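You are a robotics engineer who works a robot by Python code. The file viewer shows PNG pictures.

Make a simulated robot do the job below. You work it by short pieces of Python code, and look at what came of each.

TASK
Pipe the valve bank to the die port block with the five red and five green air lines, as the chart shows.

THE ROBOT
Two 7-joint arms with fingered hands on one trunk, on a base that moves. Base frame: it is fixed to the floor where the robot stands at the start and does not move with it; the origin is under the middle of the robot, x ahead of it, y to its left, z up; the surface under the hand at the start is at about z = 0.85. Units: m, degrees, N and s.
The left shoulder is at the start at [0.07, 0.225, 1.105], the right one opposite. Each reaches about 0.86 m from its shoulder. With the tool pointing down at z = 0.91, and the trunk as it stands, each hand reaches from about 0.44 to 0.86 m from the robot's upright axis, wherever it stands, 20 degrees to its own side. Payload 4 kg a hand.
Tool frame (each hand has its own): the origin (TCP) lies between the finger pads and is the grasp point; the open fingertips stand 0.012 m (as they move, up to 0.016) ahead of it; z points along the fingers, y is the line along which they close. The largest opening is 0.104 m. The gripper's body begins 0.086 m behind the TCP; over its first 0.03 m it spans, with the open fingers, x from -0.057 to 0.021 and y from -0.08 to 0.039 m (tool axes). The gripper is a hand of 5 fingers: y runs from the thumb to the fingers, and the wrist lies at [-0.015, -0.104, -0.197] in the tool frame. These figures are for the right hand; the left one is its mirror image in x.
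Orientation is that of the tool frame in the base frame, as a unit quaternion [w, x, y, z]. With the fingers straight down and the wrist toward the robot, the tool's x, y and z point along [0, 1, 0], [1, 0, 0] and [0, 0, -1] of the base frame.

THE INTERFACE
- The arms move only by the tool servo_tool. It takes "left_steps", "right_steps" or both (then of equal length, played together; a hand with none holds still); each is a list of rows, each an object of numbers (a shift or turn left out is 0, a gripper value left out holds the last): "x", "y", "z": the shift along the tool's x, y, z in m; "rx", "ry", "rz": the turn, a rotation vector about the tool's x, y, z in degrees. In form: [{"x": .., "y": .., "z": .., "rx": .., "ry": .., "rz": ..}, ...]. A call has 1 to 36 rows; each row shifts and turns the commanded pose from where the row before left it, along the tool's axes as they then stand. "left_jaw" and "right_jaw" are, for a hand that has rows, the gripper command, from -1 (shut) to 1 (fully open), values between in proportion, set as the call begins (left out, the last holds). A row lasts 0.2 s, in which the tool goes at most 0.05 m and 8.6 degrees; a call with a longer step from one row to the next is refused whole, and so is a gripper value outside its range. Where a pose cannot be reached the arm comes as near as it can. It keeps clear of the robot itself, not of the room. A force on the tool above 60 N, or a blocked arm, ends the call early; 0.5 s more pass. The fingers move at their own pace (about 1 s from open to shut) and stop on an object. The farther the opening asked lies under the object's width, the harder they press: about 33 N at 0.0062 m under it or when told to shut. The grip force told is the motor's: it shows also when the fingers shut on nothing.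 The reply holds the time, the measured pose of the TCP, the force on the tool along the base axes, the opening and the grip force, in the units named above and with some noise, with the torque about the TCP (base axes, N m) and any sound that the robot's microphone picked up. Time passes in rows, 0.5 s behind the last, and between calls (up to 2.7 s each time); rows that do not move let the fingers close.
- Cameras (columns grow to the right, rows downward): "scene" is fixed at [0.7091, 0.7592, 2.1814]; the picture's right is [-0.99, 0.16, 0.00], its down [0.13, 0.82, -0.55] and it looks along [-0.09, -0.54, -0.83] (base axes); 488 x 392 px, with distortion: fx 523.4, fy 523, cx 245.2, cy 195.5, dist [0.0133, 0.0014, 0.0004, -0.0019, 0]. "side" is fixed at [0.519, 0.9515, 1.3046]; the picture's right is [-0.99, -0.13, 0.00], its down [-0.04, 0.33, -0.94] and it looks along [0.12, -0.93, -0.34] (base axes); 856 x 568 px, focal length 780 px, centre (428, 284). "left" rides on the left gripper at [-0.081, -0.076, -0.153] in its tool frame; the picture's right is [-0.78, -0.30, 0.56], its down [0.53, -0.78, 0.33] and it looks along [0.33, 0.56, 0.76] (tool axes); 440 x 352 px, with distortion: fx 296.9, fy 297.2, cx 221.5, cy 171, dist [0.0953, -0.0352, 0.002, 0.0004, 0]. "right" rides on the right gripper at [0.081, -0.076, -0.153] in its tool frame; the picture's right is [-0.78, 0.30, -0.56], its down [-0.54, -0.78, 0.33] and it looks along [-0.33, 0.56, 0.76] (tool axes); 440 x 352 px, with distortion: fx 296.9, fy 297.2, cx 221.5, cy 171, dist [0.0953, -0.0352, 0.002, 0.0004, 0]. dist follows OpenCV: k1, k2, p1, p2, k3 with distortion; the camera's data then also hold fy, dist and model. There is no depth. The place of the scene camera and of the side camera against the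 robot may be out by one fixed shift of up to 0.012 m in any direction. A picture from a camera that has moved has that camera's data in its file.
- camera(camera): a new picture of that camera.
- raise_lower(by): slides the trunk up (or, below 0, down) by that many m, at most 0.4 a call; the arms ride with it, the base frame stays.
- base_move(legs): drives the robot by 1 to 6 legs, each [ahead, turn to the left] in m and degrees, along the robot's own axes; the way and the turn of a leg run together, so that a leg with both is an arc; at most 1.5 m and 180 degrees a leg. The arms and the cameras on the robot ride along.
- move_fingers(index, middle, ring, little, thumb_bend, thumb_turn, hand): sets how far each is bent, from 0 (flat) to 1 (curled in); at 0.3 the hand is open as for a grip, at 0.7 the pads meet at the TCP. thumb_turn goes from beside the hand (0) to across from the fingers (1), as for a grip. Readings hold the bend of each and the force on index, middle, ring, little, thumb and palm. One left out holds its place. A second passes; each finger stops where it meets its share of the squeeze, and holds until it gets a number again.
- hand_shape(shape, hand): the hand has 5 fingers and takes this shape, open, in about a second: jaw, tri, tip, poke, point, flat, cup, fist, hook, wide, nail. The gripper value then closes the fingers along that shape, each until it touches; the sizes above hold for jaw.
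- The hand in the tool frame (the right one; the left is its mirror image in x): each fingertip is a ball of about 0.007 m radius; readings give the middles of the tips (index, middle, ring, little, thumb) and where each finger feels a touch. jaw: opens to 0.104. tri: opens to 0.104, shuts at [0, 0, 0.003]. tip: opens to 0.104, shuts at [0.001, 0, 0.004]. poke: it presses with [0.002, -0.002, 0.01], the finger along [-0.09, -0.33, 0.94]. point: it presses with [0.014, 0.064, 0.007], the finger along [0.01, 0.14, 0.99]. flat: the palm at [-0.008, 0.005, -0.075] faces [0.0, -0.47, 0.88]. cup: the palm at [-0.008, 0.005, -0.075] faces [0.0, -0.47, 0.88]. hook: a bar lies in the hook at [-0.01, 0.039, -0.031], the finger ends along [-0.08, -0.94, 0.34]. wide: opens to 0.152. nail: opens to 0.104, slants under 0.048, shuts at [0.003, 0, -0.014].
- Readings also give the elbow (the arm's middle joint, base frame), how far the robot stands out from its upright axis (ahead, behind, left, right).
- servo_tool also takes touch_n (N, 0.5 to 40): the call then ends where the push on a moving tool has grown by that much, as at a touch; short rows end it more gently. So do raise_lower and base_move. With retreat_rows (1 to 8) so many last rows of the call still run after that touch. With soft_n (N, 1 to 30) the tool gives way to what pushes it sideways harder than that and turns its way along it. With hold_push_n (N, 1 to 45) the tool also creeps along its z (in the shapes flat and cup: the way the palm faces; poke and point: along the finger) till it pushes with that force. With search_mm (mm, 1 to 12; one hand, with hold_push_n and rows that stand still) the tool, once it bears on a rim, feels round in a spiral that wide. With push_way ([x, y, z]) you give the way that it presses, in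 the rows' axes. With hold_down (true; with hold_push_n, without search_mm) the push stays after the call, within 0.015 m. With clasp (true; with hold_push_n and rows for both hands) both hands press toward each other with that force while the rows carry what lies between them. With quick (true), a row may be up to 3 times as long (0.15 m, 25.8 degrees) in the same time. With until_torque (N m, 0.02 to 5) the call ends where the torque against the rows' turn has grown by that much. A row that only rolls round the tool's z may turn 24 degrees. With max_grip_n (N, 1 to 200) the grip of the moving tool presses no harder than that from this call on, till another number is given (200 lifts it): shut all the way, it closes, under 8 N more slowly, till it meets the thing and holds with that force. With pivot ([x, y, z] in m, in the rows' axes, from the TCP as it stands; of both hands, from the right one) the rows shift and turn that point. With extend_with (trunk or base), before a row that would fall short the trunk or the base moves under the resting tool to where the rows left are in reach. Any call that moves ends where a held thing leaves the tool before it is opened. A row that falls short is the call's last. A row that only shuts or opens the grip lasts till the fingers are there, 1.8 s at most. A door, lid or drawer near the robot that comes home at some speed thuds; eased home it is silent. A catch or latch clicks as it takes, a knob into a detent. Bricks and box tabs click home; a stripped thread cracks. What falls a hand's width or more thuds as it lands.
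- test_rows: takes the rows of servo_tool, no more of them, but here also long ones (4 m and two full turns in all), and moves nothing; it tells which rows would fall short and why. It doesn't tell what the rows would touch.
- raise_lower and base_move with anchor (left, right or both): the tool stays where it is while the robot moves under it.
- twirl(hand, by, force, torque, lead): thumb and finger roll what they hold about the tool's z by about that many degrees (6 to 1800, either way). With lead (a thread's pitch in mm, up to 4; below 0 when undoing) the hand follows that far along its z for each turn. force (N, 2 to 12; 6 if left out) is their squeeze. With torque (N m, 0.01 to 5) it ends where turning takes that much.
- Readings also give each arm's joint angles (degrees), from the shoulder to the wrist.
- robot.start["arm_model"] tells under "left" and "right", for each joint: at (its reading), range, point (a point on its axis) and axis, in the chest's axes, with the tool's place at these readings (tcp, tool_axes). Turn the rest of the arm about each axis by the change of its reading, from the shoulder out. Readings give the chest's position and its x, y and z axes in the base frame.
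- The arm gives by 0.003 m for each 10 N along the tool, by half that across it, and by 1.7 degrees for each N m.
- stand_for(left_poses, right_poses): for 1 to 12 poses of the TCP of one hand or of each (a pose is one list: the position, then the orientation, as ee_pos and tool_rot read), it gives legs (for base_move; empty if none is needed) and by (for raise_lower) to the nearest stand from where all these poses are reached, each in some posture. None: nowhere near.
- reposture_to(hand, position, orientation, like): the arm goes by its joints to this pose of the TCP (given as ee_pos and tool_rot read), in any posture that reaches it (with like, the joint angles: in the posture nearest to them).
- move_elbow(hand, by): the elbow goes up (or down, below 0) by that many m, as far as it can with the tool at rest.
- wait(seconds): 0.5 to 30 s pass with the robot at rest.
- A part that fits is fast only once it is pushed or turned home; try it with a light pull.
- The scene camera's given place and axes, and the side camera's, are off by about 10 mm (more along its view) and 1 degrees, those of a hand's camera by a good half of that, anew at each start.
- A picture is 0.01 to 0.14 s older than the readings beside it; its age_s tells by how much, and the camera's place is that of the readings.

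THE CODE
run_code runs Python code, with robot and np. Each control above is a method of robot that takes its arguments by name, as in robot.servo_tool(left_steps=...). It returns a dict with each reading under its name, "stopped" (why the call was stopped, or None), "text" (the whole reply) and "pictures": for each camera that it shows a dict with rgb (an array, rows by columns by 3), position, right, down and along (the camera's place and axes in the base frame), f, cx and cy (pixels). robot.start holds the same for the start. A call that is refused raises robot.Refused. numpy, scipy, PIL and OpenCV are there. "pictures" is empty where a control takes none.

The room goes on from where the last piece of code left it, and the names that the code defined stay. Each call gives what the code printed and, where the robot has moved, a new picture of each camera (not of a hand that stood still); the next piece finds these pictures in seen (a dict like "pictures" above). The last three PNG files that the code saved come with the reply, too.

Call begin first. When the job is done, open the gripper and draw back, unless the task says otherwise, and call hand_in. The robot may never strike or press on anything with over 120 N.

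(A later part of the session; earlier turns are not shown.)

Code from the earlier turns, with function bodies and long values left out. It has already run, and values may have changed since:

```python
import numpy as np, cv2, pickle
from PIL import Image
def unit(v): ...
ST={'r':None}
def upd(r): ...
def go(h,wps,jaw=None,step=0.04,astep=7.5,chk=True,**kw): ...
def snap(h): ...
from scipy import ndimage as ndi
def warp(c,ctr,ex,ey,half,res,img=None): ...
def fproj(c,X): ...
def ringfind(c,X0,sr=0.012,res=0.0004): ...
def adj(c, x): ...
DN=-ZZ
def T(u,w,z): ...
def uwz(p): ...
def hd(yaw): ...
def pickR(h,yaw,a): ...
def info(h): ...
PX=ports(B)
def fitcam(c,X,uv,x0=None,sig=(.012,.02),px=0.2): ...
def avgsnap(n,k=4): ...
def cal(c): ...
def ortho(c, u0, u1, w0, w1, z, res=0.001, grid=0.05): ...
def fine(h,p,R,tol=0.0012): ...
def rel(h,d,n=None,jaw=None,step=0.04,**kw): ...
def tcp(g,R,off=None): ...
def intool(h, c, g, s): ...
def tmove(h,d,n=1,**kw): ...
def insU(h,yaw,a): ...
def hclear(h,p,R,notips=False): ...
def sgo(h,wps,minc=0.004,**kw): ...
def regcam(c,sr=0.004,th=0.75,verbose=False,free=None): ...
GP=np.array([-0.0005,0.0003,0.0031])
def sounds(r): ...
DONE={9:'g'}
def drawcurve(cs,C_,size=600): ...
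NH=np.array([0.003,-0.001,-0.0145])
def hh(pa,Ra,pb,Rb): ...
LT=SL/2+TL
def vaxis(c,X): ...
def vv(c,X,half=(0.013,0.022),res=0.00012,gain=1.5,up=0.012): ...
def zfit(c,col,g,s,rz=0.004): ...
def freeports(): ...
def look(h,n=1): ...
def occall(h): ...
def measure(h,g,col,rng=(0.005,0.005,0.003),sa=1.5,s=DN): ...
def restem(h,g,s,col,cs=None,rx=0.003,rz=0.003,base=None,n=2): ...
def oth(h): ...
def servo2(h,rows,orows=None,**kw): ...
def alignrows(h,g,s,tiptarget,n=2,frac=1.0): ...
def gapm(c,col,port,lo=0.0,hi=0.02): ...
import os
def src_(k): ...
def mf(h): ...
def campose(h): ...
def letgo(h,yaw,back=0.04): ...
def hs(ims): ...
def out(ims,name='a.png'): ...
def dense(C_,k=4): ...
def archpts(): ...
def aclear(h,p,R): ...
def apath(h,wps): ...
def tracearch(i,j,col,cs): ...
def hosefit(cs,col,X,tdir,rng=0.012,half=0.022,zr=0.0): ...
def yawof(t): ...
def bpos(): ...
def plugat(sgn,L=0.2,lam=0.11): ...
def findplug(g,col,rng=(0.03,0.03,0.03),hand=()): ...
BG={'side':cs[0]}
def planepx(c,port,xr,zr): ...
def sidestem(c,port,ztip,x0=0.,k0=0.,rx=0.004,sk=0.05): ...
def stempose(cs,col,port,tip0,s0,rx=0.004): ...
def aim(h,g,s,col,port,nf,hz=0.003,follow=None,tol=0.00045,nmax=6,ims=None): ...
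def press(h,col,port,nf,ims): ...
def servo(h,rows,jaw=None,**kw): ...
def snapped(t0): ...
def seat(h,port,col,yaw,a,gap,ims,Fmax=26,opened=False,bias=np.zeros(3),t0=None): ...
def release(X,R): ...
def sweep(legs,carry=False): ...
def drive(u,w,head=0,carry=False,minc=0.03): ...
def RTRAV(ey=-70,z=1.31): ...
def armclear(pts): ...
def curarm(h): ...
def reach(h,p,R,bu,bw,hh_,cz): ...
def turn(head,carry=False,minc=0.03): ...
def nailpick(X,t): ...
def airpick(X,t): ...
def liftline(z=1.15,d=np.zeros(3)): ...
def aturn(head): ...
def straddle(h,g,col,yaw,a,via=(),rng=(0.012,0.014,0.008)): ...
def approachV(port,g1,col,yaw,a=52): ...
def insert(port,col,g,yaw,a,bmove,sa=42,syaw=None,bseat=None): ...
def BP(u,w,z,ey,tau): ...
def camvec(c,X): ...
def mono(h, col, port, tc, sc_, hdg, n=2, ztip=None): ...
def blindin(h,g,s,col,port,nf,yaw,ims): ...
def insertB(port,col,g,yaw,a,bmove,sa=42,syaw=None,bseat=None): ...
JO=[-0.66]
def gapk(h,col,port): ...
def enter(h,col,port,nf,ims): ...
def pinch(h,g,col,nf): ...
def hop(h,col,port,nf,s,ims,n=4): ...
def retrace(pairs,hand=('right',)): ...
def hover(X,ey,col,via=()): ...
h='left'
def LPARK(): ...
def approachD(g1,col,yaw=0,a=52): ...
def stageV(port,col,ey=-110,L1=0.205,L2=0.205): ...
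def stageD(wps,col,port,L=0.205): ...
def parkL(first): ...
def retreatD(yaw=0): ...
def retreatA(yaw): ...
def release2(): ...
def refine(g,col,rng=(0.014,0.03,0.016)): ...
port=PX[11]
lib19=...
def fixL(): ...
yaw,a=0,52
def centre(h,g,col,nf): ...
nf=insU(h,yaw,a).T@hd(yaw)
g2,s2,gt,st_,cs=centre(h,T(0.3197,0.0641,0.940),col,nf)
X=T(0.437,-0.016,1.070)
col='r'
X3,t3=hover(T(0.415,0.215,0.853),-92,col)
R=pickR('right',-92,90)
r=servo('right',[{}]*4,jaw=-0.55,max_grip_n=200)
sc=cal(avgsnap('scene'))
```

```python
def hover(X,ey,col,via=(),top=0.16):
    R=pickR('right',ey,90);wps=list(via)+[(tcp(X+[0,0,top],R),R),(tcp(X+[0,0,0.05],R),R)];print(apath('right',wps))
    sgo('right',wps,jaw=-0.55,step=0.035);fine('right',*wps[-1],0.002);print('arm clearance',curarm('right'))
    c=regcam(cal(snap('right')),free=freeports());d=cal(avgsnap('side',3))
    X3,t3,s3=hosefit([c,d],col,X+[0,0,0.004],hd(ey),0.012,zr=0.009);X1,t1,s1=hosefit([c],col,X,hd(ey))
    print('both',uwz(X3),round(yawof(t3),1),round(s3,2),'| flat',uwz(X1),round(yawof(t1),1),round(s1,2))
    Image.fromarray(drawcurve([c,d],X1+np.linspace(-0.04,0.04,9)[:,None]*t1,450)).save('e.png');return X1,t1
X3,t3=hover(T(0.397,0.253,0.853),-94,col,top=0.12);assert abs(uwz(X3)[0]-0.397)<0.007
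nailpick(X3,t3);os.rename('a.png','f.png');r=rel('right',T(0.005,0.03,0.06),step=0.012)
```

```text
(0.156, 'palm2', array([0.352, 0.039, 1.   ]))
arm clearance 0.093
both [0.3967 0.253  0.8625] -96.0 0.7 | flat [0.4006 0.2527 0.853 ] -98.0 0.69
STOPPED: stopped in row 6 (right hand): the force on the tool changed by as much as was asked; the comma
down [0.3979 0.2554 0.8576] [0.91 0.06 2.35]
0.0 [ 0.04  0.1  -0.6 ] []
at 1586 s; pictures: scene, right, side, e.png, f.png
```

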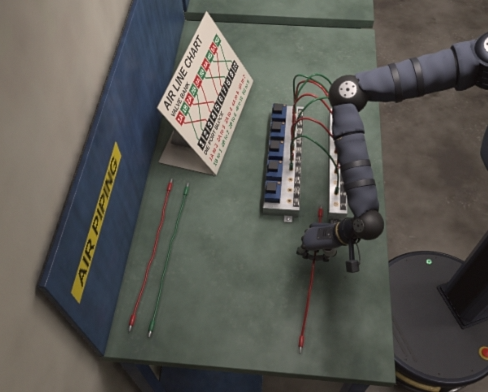

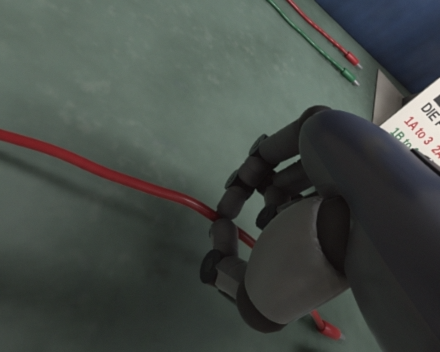

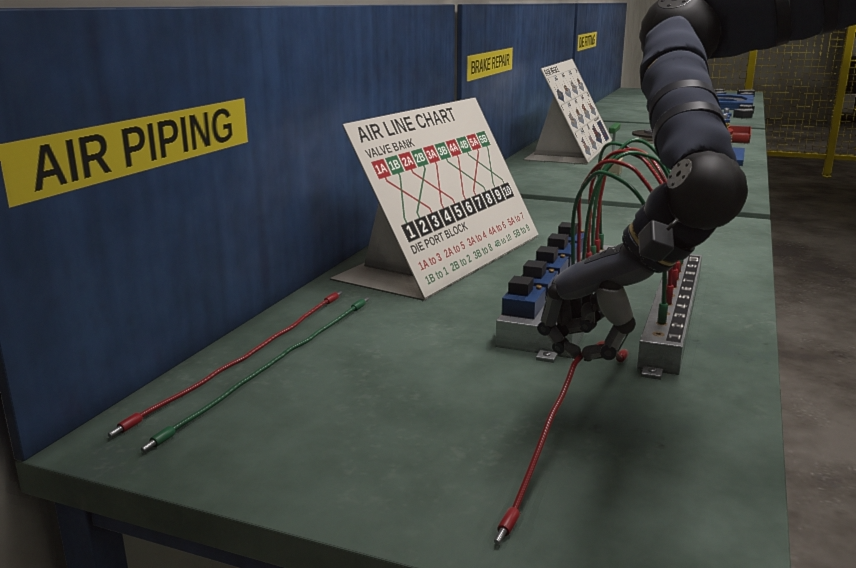

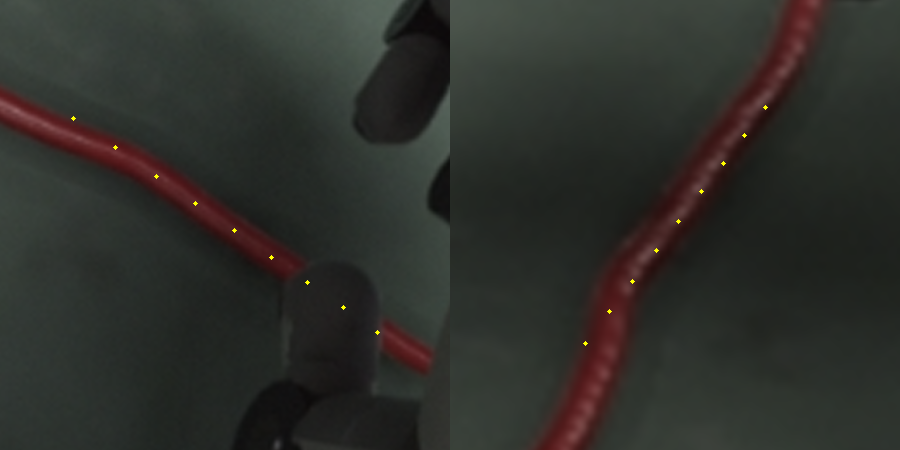

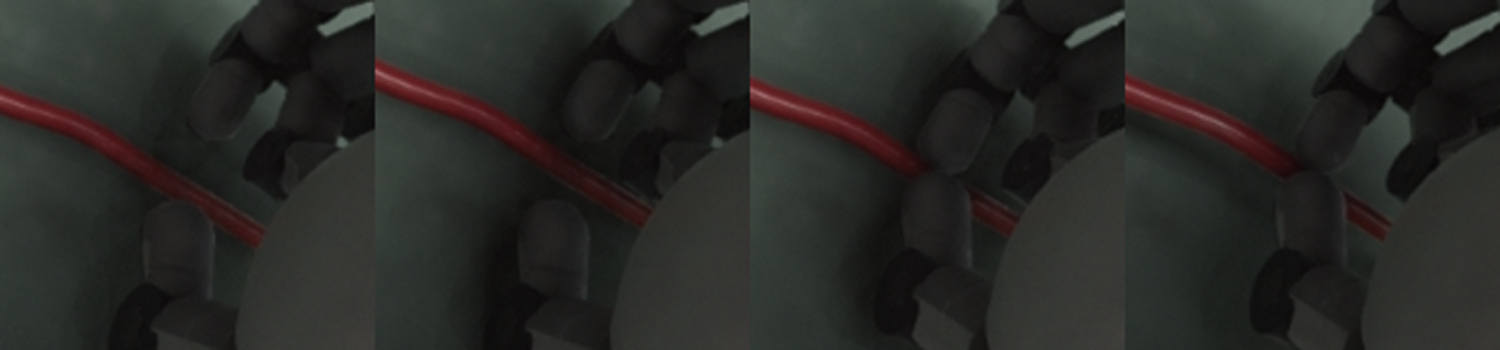

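```python
r=rel('right',T(0.03,0,1.15-bpos()[2]),step=0.014)
sgo('right',[BP(0.51,0.28,1.17,-90,5)],step=0.012,astep=3);aturn(0)
port=PX[2];g1,s1=stageV(port,col);g1,im0=refine(g1,col);out([im0],'e.png')
for yaw in(-24,-28,-32):
  for a in(42,52):
    R=insU('left',yaw,a);print(yaw,a,[(aclear('left',port+[0,0,z]-R@GP,R)[:2]) for z in(0.022,0.05)])
```

```text
aturn (array([-0.1172,  0.13  ]), 0.3211980975925943) None [] [0.5096 0.2857 1.1698] 0.246
(0.154, 'lpip', array([ 0.438, -0.004,  1.075]))
1 [0.5747 0.3397 1.0629] [0.5757 0.3492 1.0724] 1.41 [ 0.0608  0.1739 -0.0821] chord 0.196
-1 [0.4754 0.0666 0.9771] [0.4754 0.0351 0.9886] 0.5 [-0.0395 -0.1402 -0.1659] chord 0.210
refined [0.4714 0.0571 0.9956] 0.82 [-0.0435 -0.1182 -0.1589]
-24 42 [(0.006, 'lpip'), (0.006, 'lpip')]
-24 52 [(0.014, 'rpip'), (0.012, 'palm2')]
-28 42 [(0.007, 'lpip'), (0.007, 'lpip')]
-28 52 [(0.016, 'rpip'), (0.014, 'palm2')]
-32 42 [(0.008, 'lpip'), (0.009, 'lpip')]
-32 52 [(0.017, 'itip'), (0.017, 'palm2')]
at 1604 s; pictures: scene, right, left, side, d.png, e.png
```

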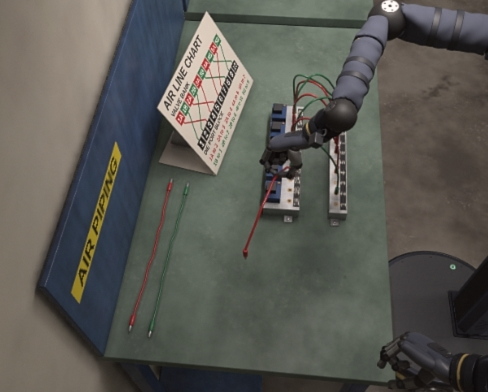

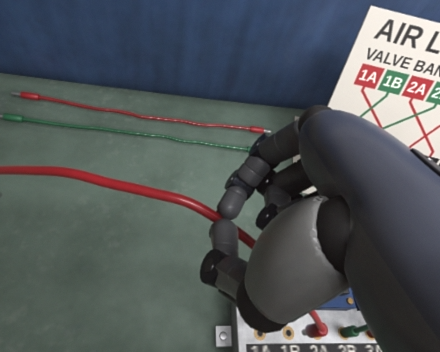

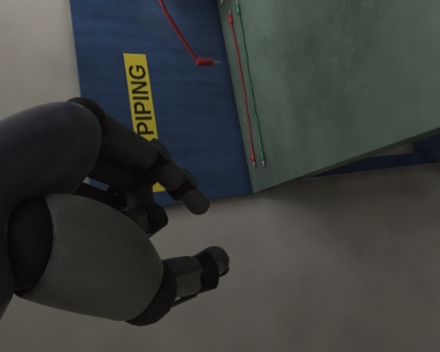

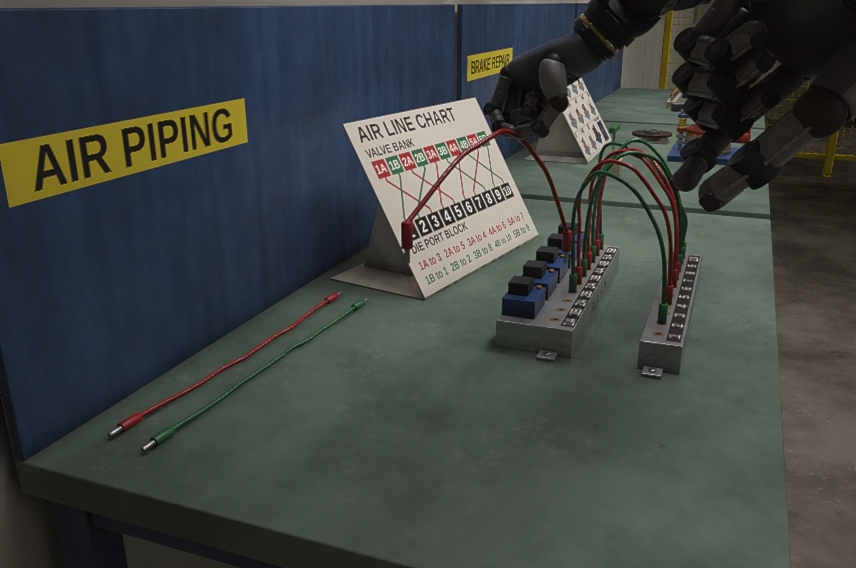

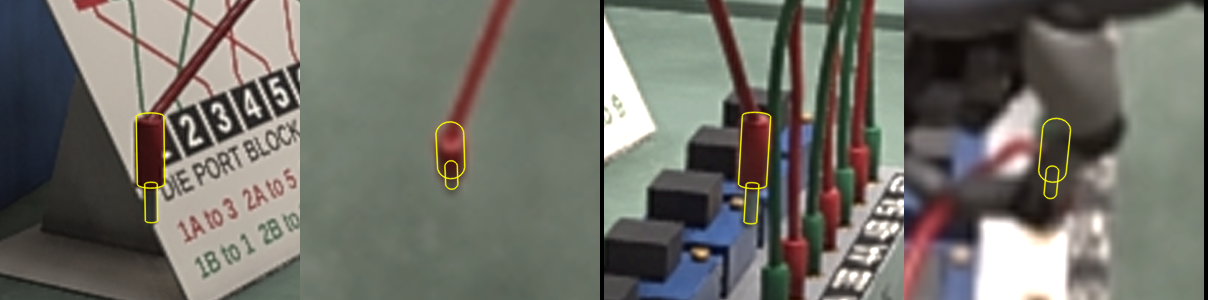

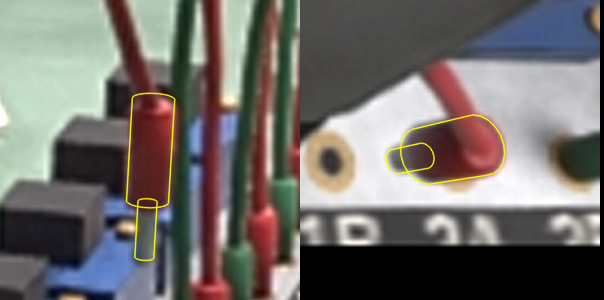

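```python
yaw,a=-24,51
g2,s2,gt,st_,ims=approachV(port,g1,col,yaw,a);out(ims,'c.png');info('left')
ok,gap=insert(port,col,g2,yaw,a,lambda e:e+T(-0.002,-0.012,-0.006),syaw=-28)
```

```text
arch clearance (0.008, 'imcp', array([0.35 , 0.04 , 0.993]))
  t 1613.0 sleeve [0.4755 0.0132 0.9384] [ 0.0087 -0.0116] tool [0.0165 0.0192 0.0392] 0.45 [122, 50] 1.03
  restem [0.4768 0.0116 0.9382] [(-0.05, 0.0, 3.157), (1.0, 0.0, 0.055)]
  t 1615.8 sleeve [0.4763 0.0125 0.9384] [-0.0254  0.0365] n,y,s: -0.0009 -0.0005 -0.0007 [(0.25, -0.01, 3.256), (-0.4, 0.04, 0.057)]
  t 1616.3 sleeve [0.4765 0.0123 0.9382] [-0.0238  0.0478] n,y,s: -0.0006 -0.0001 0.0002 [(0.05, -0.01, 3.213), (0.0, 0.01, 0.058)]
left uwz [0.475  0.0133 0.9403] q [76.1, 8.4, -120.9, 70.6, 73.8, 5.0, -52.3] elb [0.2667 0.3927 1.2574] F [0.2, -0.3, 0.2] w 0.0244 ff [0.0, 0.1, 0.1, 0.1, 0.1, 0.1] chest [-0.1181  0.1314  1.347 ]
  pinched t 1618.6 [4.3, 0.0, 0.0, 0.0, 4.3, 0.0] 0.0096 noff -0.0001 [0.4764 0.0124 0.9376] [0.0095 0.0677] [(1.55, -0.05, 2.339), (0.6, -0.02, 0.054)] goff -0.0007
  t 1619.6 tip [-1.45 -1.45  3.96] s [0.003 0.025] noff -0.0 [(-2.05, -0.02, 2.522), (-1.7, -0.01, 0.035)]
  t 1621.5 tip [ 0.34 -0.56  2.48] s [0.003 0.025] noff -0.0001 [(-0.1, -0.02, 2.572), (0.23, -0.01, 0.032)]
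  t 1623.2 tip [ 0.09 -0.61  2.14] s [0.003 0.025] noff 0.0003 [(-0.33, -0.02, 2.515), (-0.03, -0.01, 0.025)]
  t 1623.7 tip [-0.33  0.08  1.98] s [0.003 0.025] noff 0.0004 [(-0.2, -0.02, 2.65), (-0.31, -0.01, 0.025)]
  clear (0.0269, 'vb', 'ipip') (0.016, 'rpip', array([ 0.481, -0.036,  0.961]))
STOPPED: stopped in row 8 (left hand): the force on the tool changed by as much as was asked; the comman
  enter t 1626.2 gap 0.0106 est 0.0108 [0.1 0.7 0.8] 0.0
  press 1627.9 gap 0.0087 [-0.18  0.09  4.59] [12.1, 0.0, 0.1, 0.0, 12.4, 0.0] 0.0006 []
  press 1629.5 gap 0.0066 [-0.23  0.58  4.02] [12.3, 0.1, 0.0, 0.0, 12.3, 0.0] 0.0003 []
  shoulder err [ 0.7  0.  -0.1] shut [1.2, 0.0, 0.1, 0.0, 0.1, 0.1] 0.0 [-0.04  0.67  1.75] noff None
   1636.7 [ 0.2 -1.  39.9] gap 0.0066 [-1.   0.7 10.1] [3.4, 0.0, 0.1, 0.0, 0.4, 0.0] 0.0 []
   1637.6 [-0.2 -1.2 37.9] gap 0.0050 [-1.5  0.6 15.7] [5.2, 0.0, 0.1, 0.0, 1.0, 0.0] 0.0 []
   1638.4 [-0.8 -0.9 35.4] gap 0.0025 [-1.   1.  16.6] [5.6, 0.0, 0.0, 0.0, 0.7, 0.0] 0.0 []
   1639.3 [-0.7 -0.7 33. ] gap 0.0003 [-1.6  1.6 18.5] [6.6, 0.1, 0.1, 0.0, 0.7, 0.1] 0.0 ['heard: snap']
  seat True gap -0.0009
at 1643 s; pictures: scene, right, left, side, c.png, b.png, a.png
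```

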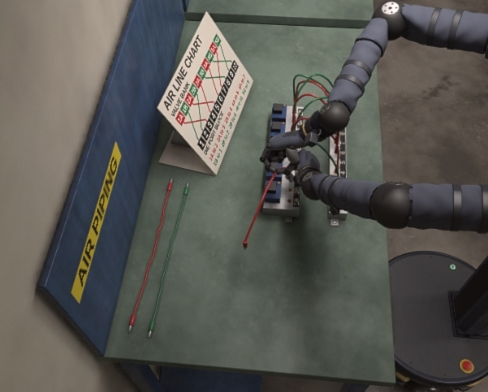

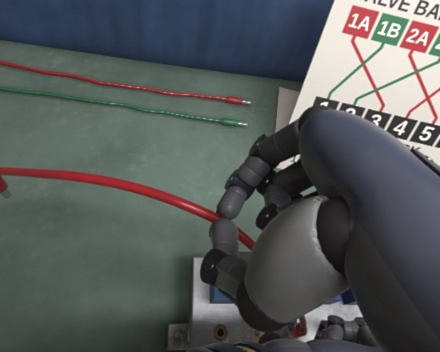

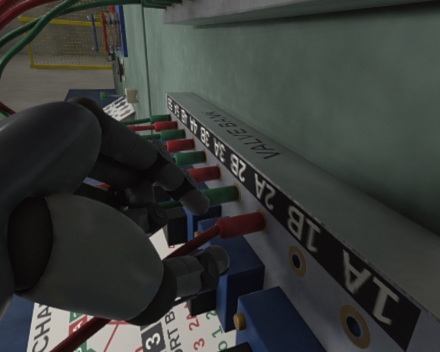

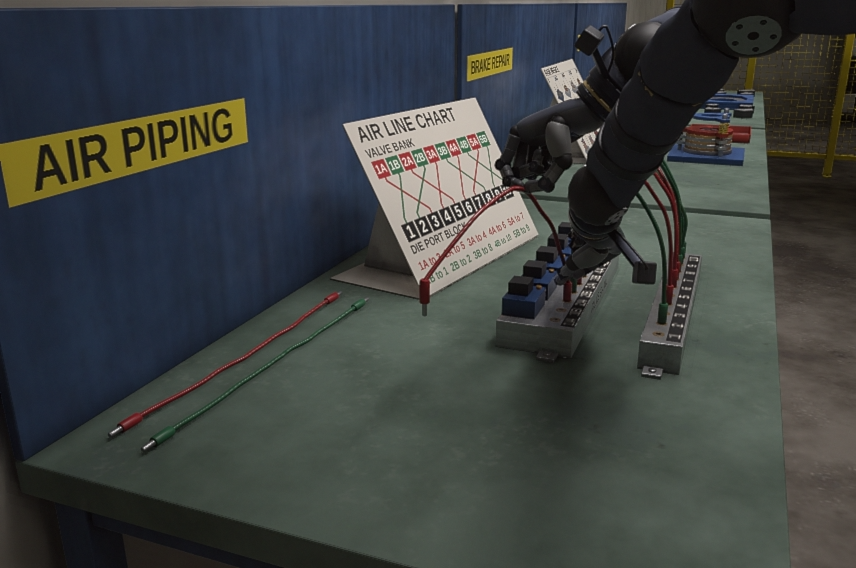

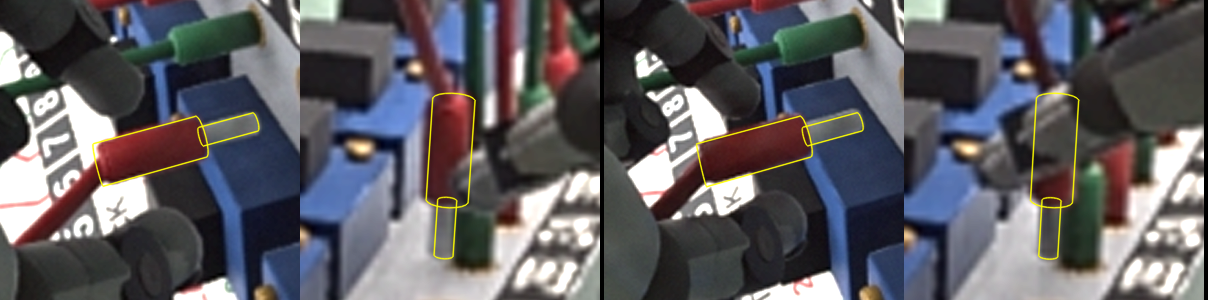

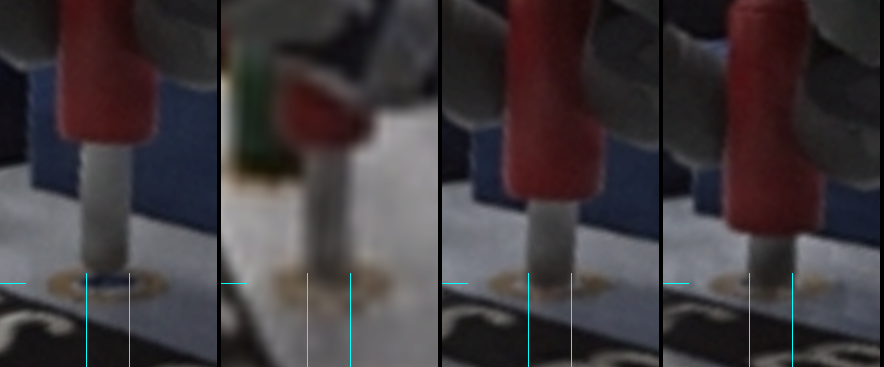

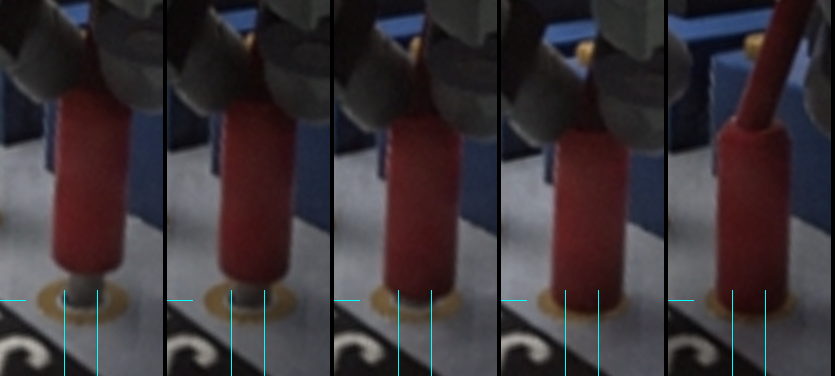

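```python
DONE[2]='r';retreatA(-28);BG['side']=cal(avgsnap('side',4));port=PX[14];print(uwz(bpos()),uwz(port))
lib25=r'''
TGT=[None]
def ringmask(c,X0,sr=0.004,res=0.0003):
    v=vaxis(c,X0);ray=unit((X0-c['position'])*[1,1,0]);n=int(0.010/res);m_=int(sr/res)
    im,X,_=warp(c,X0,v,ray,(n+m_)*res,res);f=im.astype(np.float32);ye=(f[...,0]+f[...,1])/2-f[...,2];ye=np.where(f[...,0]>1.6*f[...,1],0,ye).astype(np.float32)
    g=np.arange(-n,n+1)*res;A,B=np.meshgrid(g,g);rr=np.hypot(A,B);el=abs(unit(X0-c['position'])[2]);px=np.linalg.norm(X0-c['position'])/c['f']
    T_=ndi.gaussian_filter(((rr<0.0072)&(rr>0.0036)).astype(np.float32),(0.8*px/el/res,0.8*px/res));M=~((np.abs(A)<0.0042)&(B>-0.0052))
    t=T_[M]-T_[M].mean();t/=np.linalg.norm(t);W_=np.lib.stride_tricks.sliding_window_view(ye,T_.shape)[:,:,M];W_=W_-W_.mean(-1,keepdims=True);m=(W_@t)/(np.linalg.norm(W_,axis=-1)+1e-6)
    j,i=np.unravel_index(m.argmax(),m.shape)
    if i in(0,m.shape[1]-1) or j in(0,m.shape[0]-1): return None
    di=0.5*(m[j,i-1]-m[j,i+1])/(m[j,i-1]-2*m[j,i]+m[j,i+1]);return fproj(c,X[j+n,i+n]+v*di*res),float(m[j,i])
def regcam(c,sr=0.004,th=0.75,verbose=False,free=None):
    ob=[]
    for k,X in enumerate(PX):
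        if free is not None and k not in free: continue
        if np.linalg.norm(X-c['position'])>0.5: continue
        uv=fproj(c,X)
        if not(14<uv[0]<426 and 14<uv[1]<338) or (X-c['position'])@c['along']<0.03: continue
        o=ringfind(c,X,sr)
        if k==TGT[0] and c['name']=='left' and not(o and o[1]>0.86):
            o=ringmask(c,X)
            if o and o[1]>0.7: ob.append((k,o[0]))
        elif o and o[1]>th: ob.append((k,o[0]))
    REG.append([o[0] for o in ob])
    if not ob: return c
    x,res=fitcam(c,PX[[o[0] for o in ob]],np.array([o[1] for o in ob]),sig=(0.0007,0.0015),px=0.2)
    if verbose: print('reg',[o[0] for o in ob],x,np.abs(res).max())
    return adj(c,x)
'''
REG=[];open('lib25.py','w').write(lib25);exec(lib25)
g1=stageD([BP(0.478,0.04,1.10,-45,25),BP(0.452,0.0,1.104,-5,25),BP(0.443,-0.025,1.102,22,20)],col,port);os.rename('d.png','e.png')
if abs(uwz(g1-port)[1]+0.005)<0.03 and uwz(g1)[0]<0.3: g1=stageD([BP(0.447,-0.033,1.094,21,-12)],col,port)
```

```text
park (0.009, 'imcp', array([0.35, 0.04, 0.99]))
[0.5188 0.111  1.0758] [ 0.3413 -0.0701  0.8903]
(0.0, 'itip', array([ 0.438, -0.004,  1.075]))
B [ 0.4421 -0.0252  1.103 ] [ 0.04 -0.05 -0.76] [ 0.2785 -0.0924  1.0098] [ 0.277  -0.1019  0.9983] 1.08 rel port [-0.0644 -0.0318  0.108 ] chord 0.203
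(-0.001, 'itip', array([ 0.449, -0.01 ,  1.072]))
B [ 0.4462 -0.033   1.094 ] [-0.13  0.14 -0.16] [ 0.3149 -0.0832  0.9394] [ 0.3034 -0.0892  0.9494] 1.12 rel port [-0.038  -0.0191  0.0591] chord 0.202
at 1669 s; pictures: scene, right, left, side, e.png, d.png
```

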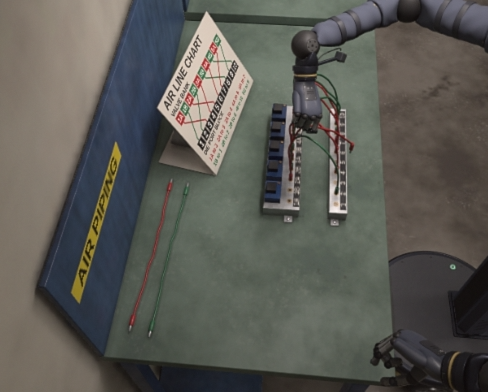

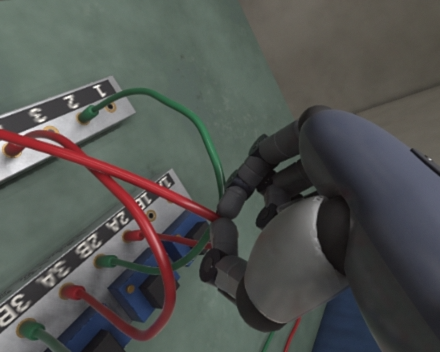

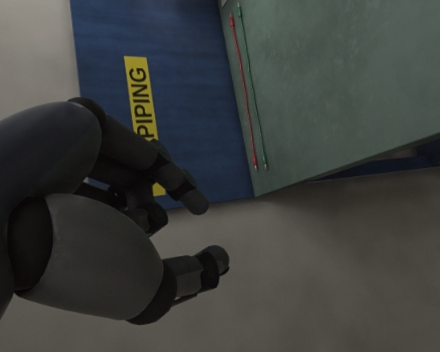

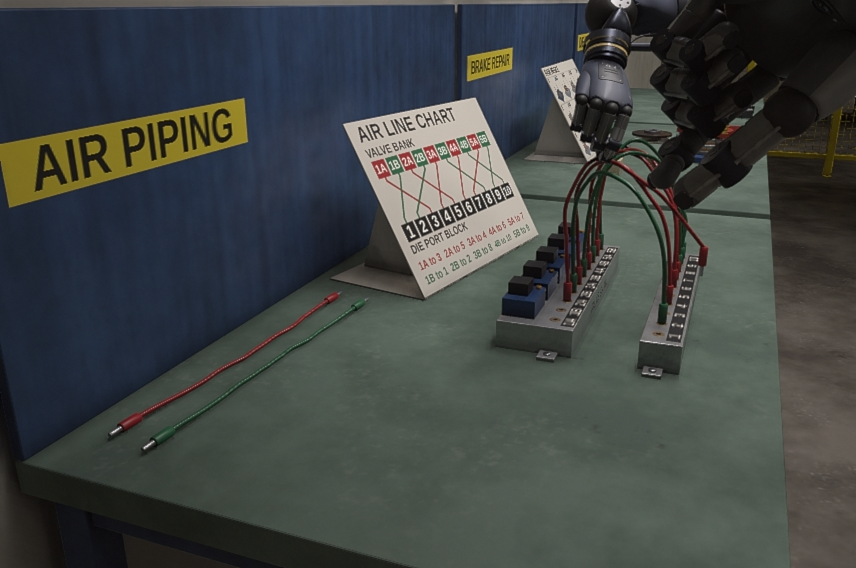

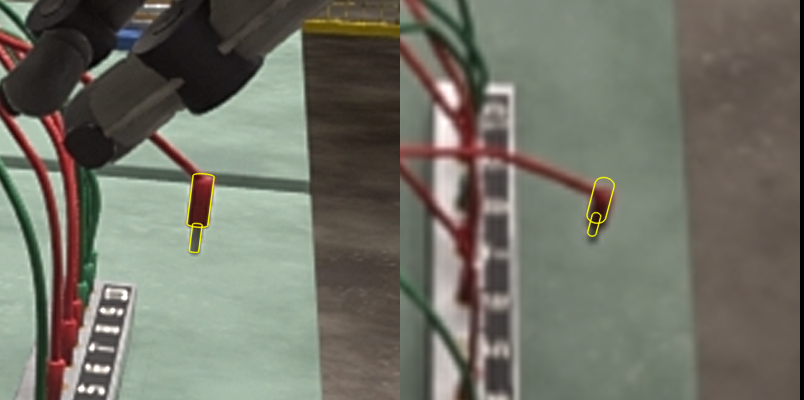

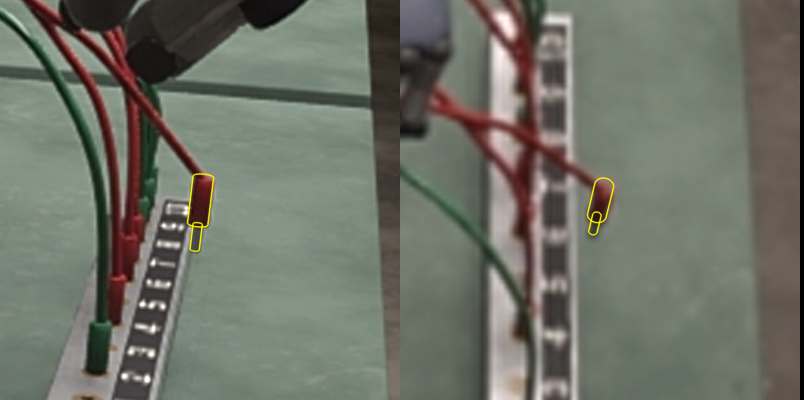

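```python
yaw,a=1,55;R=insU('left',yaw,a);print(aclear(h,port+[0,0,0.02]-R@GP,R),hclear(h,port+[0,0,0.018]-R@GP,R,True));JO[0]=-0.68;TGT[0]=14
g2,s2,gt,st_,ims=approachD(g1,col,yaw,a);out(ims,'c.png');info('left')
c=cal(snap('left'));o1=ringfind(c,port,0.004);o2=ringmask(c,port);print(o1 and (o1[0],o1[1]),o2,REG[-3:])
```

```text
(0.004, 'rpip', array([ 0.344, -0.113,  0.95 ])) (0.0231, 'die', 'ipip')
  arch clearance (0.03, 'itip', array([ 0.343, -0.113,  0.947]))
  t 1676.3 sleeve [ 0.3042 -0.0784  0.945 ] [-0.0086  0.0144] tool [0.0168 0.0081 0.0433] 0.32 [106, 63] 1.01
  restem [ 0.3052 -0.0785  0.9451] [(0.25, 0.0, 3.203), (-0.8, 0.07, 0.025)]
  t 1678.5 sleeve [ 0.304  -0.0781  0.9451] [-0.031   0.0129] n,y,s: -0.0017 0.0004 0.0004 [(-0.2, 0.0, 4.145), (-1.4, 0.03, 0.025)]
  t 1679.1 sleeve [ 0.3039 -0.0778  0.9441] [-0.0303  0.0227] n,y,s: -0.0007 -0.0004 0.0008 [(0.3, -0.01, 4.313), (-0.2, 0.03, 0.025)]
left uwz [ 0.3022 -0.0794  0.9471] q [45.0, -1.3, -100.0, 92.0, -16.6, -58.8, 11.2] elb [0.1837 0.3305 1.112 ] F [0.4, 0.5, 0.2] w 0.0239 ff [0.0, 0.0, 0.0, 0.0, 0.0, 0.1] chest [-0.1182  0.1314  1.3458]
(array([288.4123, 238.9581]), 0.8723618388175964) (array([288.4661, 238.8982]), 0.9724005460739136) [[14], [14], [14]]
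at 1679 s; pictures: scene, left, side, c.png
```

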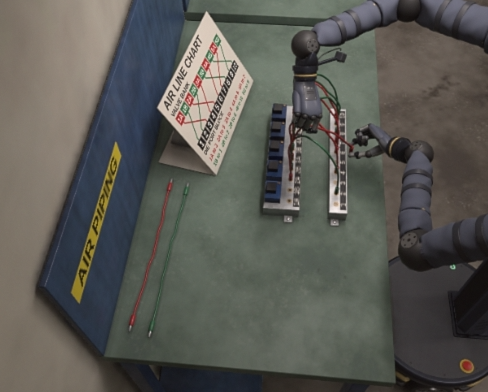

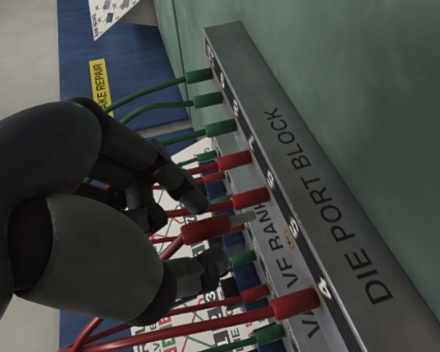

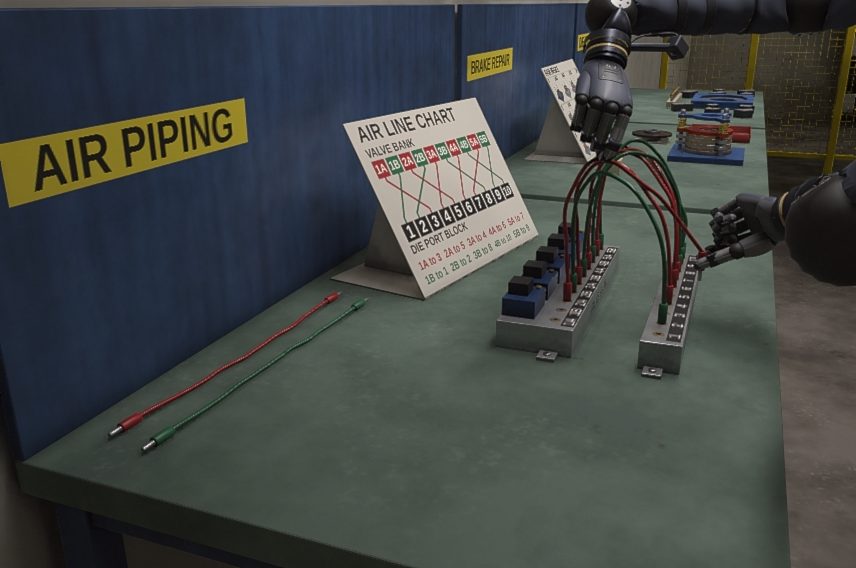

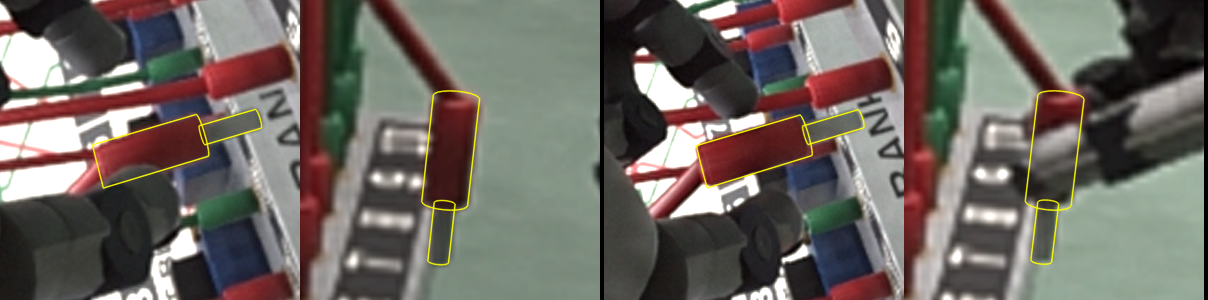

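```python
REG.clear();ok,gap=insertB(port,col,g2,yaw,a,lambda e:T(-0.022,-0.009,-0.007),bseat=T(-0.004,0,0),sa=45);print(sum(len(x)>0 for x in REG),len(REG))
```

```text
pinched t 1681.3 [4.4, 0.0, 0.0, 0.0, 4.5, 0.0] 0.0104 noff -0.001 [ 0.3035 -0.0796  0.9447] [0.0014 0.0198] [(-1.2, -0.02, 2.914), (-0.4, -0.0, 0.022)] goff -0.0000
  t 1682.8 tip [ 1.74 -0.66  5.74] s [0.004 0.079] noff -0.0001 [(0.1, -0.08, 3.598), (1.7, -0.01, 0.043)]
  t 1683.7 tip [-0.11  0.31  5.5 ] s [0.002 0.036] noff -0.0007 [(0.24, -0.03, 3.333), (-0.09, -0.0, 0.052)]
  clear (0.0261, 'die', 'ipip') (0.012, 'ttip', array([ 0.341, -0.032,  0.918]))
  ref [-8.1   0.25  5.51] [0.02 0.01 0.04]
  t 1684.2 mono [-0.57 -0.33  3.01] -0.05
  t 1684.7 mono [-1.05  0.33  3.89] -0.15
  t 1685.2 mono [-0.44  0.31  2.61] -0.35
STOPPED: stopped in row 9 (left hand): the force on the tool changed by as much as was asked; the comman
  enter t 1687.5 gap 0.0110 est 0.0102 [-0.2 -0.6  1.8] -0.0009
  press 1688.8 gap 0.0077 [-0.38 -1.4   3.62] [12.3, 0.0, 0.0, 0.1, 11.0, 0.1] -0.0002 []
  press 1689.5 gap 0.0069 [ 0.36 -1.02  5.7 ] [12.2, 0.1, 0.0, 0.0, 11.3, 0.0] 0.0007 []
  shoulder err [ 0.1  0.5 -0.7] shut [0.6, 0.0, 0.0, 0.0, 0.1, 0.0] 0.0 [-0.92 -0.19  2.19] noff None
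   1695.3 [-1.  -1.4 39.4] gap 0.0060 [-0.9 -0.9  9.4] [1.9, 0.0, 0.0, 0.0, 0.5, 0.0] 0.0 []
   1696.0 [-1.6 -1.8 35.4] gap 0.0016 [-0.2 -1.1 10.1] [1.8, 0.0, 0.1, 0.0, 0.5, 0.1] 0.0 ['heard: snap']
  seat True gap 0.0007
18 19
at 1698 s; pictures: scene, right, left, side, b.png, a.png
```

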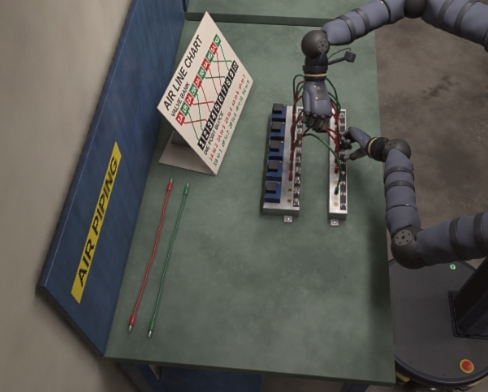

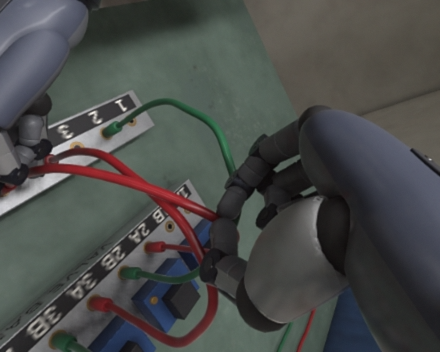

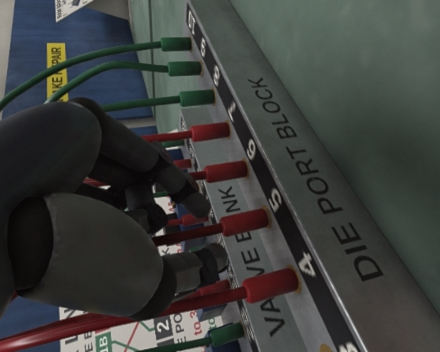

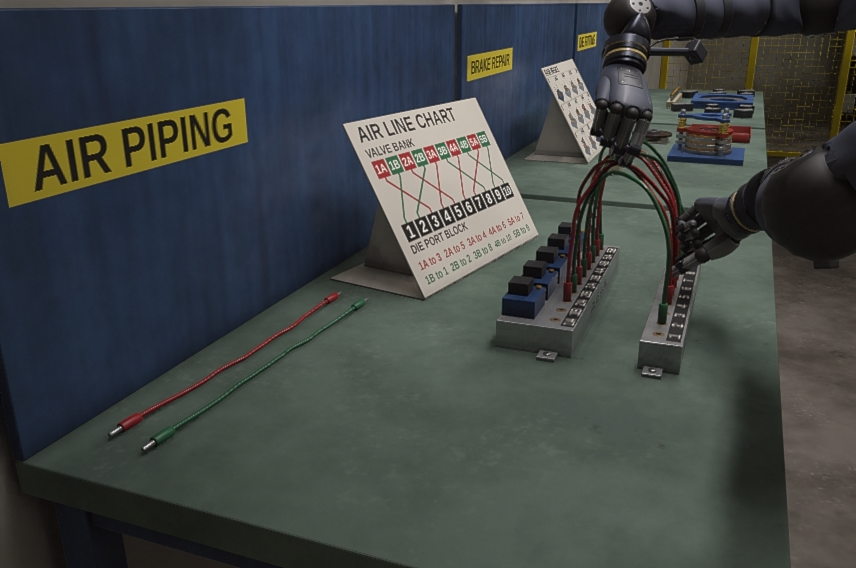

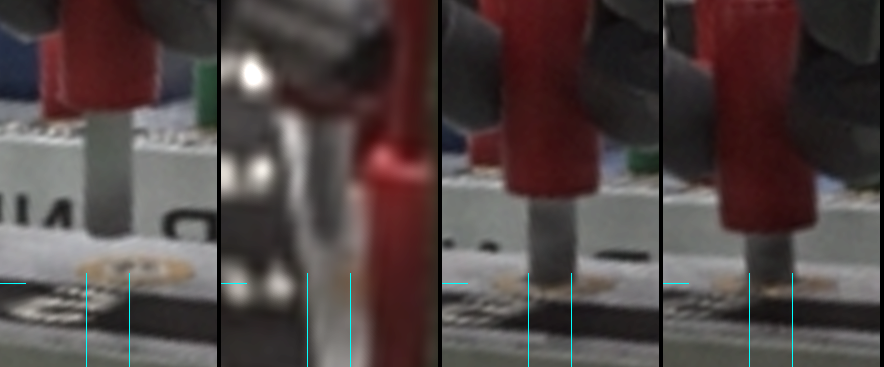

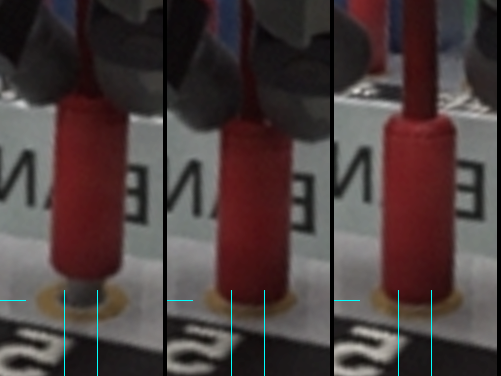

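```python
TGT[0]=None;ims=[];ok2,gap=seat(h,port,col,1,45,0.001,ims,opened=True,Fmax=14);out(ims,'e.png')
```

```text
shoulder err [-0.4 -0.8  0.8] shut [1.7, 0.0, 0.1, 0.1, 1.7, 0.0] 0.0 [-0.39  0.52  1.13] noff -0.0004
   1702.8 [ 1.4  0.1 34. ] gap 0.0023 [-1.1  0.5  8. ] [2.8, 0.0, 0.0, 0.0, 3.5, 0.1] 0.0 []
   1703.5 [-0.4 -0.4 31.7] gap 0.0008 [-0.3  2.2 14.9] [4.7, 0.0, 0.0, 0.1, 6.0, 0.0] 0.0 []
  seat False gap -0.0013
at 1706 s; pictures: scene, left, side, e.png
```

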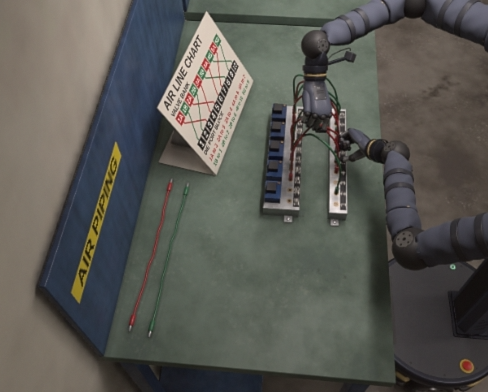

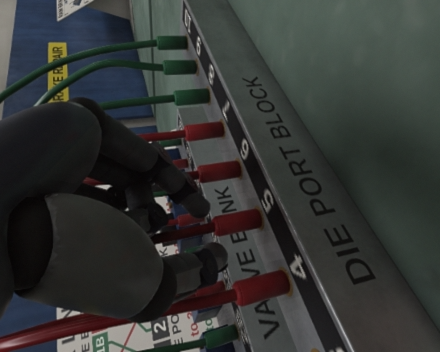

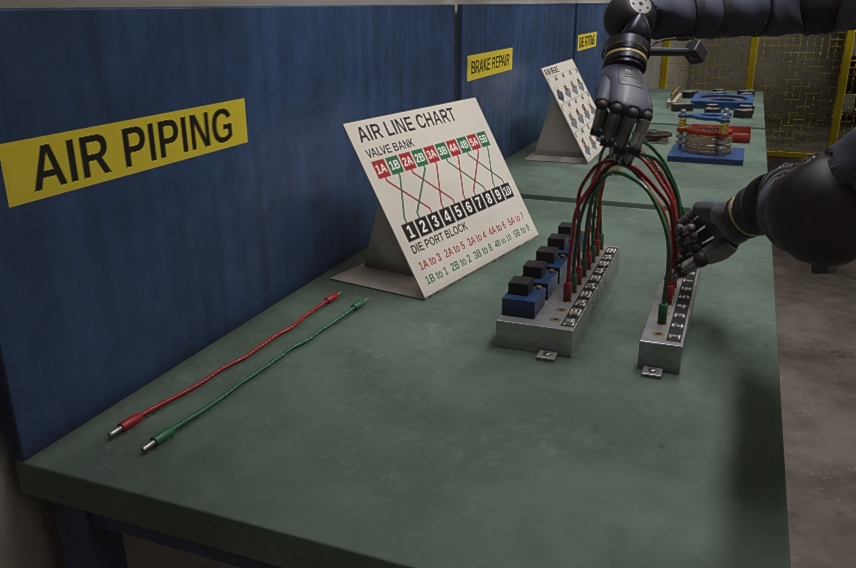

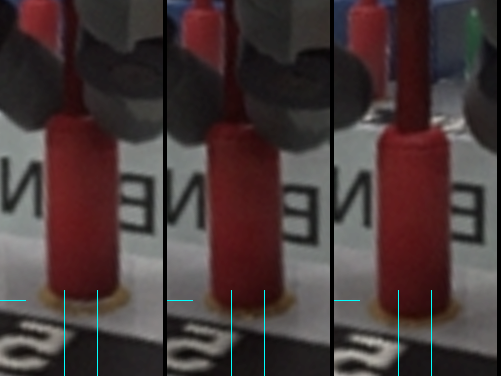

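```python
DONE[14]='r';JO[0]=-0.6
lib19=lib19.replace("        if snapped(t0): break\n","        if snapped(t0) and (mf(h)[2]>13 or extra): break\n        extra=snapped(t0)\n").replace("    for i in range(8):\n","    extra=False\n    for i in range(9):\n");open('lib19.py','w').write(lib19);exec(lib19)
rel('left',T(-0.045,0.0,0.006),n=4);parkL(T(-0.005,0.17,0.04))
R=pickR('right',21,90);go('right',[(tcp(bpos()+T(0,-0.002,0.003),R,NH),R)],step=0.008,astep=4,touch_n=6);release2()
upd(robot.wait(seconds=1));retrace([(2,14,'r'),(3,11,'g')]);os.rename('a.png','f.png')
for X in(T(0.803,0.245,0.853),T(0.845,0.25,0.853)):
    R=pickR('right',-93,90);p=tcp(X,R);print(hclear('right',p+[0,0,0.02],R,True))
    for bu,hh_,cz in((-0.04,70,1.345),(-0.04,70,1.27),(-0.02,70,1.3)): print(bu,hh_,cz,reach('right',p,R,bu,0.2,hh_,cz))
```

```text
park (0.035, 'itip', array([ 0.341, -0.07 ,  0.918]))
[-0.7  0.1 -1. ] []
2 14 2.54 apex [ 0.426 -0.044  1.082]
3 11 0.06 apex [0.447 0.127 0.986]
(0.0235, 'table', 'mpip')
-0.04 70 1.345 [(51, 0.086, [-7, 53, 12, 53, 28, -43, 52]), (51, 0.17, [23, 76, -73, 53, 52, -25, 90])]
-0.04 70 1.27 [(59, 0.162, [27, 88, -74, 67, 54, -31, 89]), (52, -0.024, [7, 34, 51, 67, 3, -63, 20])]
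-0.02 70 1.3 [(61, 0.178, [25, 86, -76, 69, 47, -30, 99]), (57, 0.164, [-9, 83, -35, 69, 45, -33, 93])]
(0.0235, 'table', 'mpip')
-0.04 70 1.345 [(29, 0.17, [35, 67, -85, 31, -98, 21, -121]), (29, 0.161, [27, 66, -66, 31, 72, -24, 57])]
-0.04 70 1.27 [(49, 0.006, [14, 41, 48, 51, 3, -57, 18]), (49, 0.166, [45, 81, -90, 51, -110, 28, -109])]
-0.02 70 1.3 [(52, 0.174, [26, 79, -70, 54, 60, -28, 79]), (52, 0.117, [-5, 70, -16, 54, 47, -38, 65])]
at 1718 s; pictures: scene, right, left, side, f.png
```

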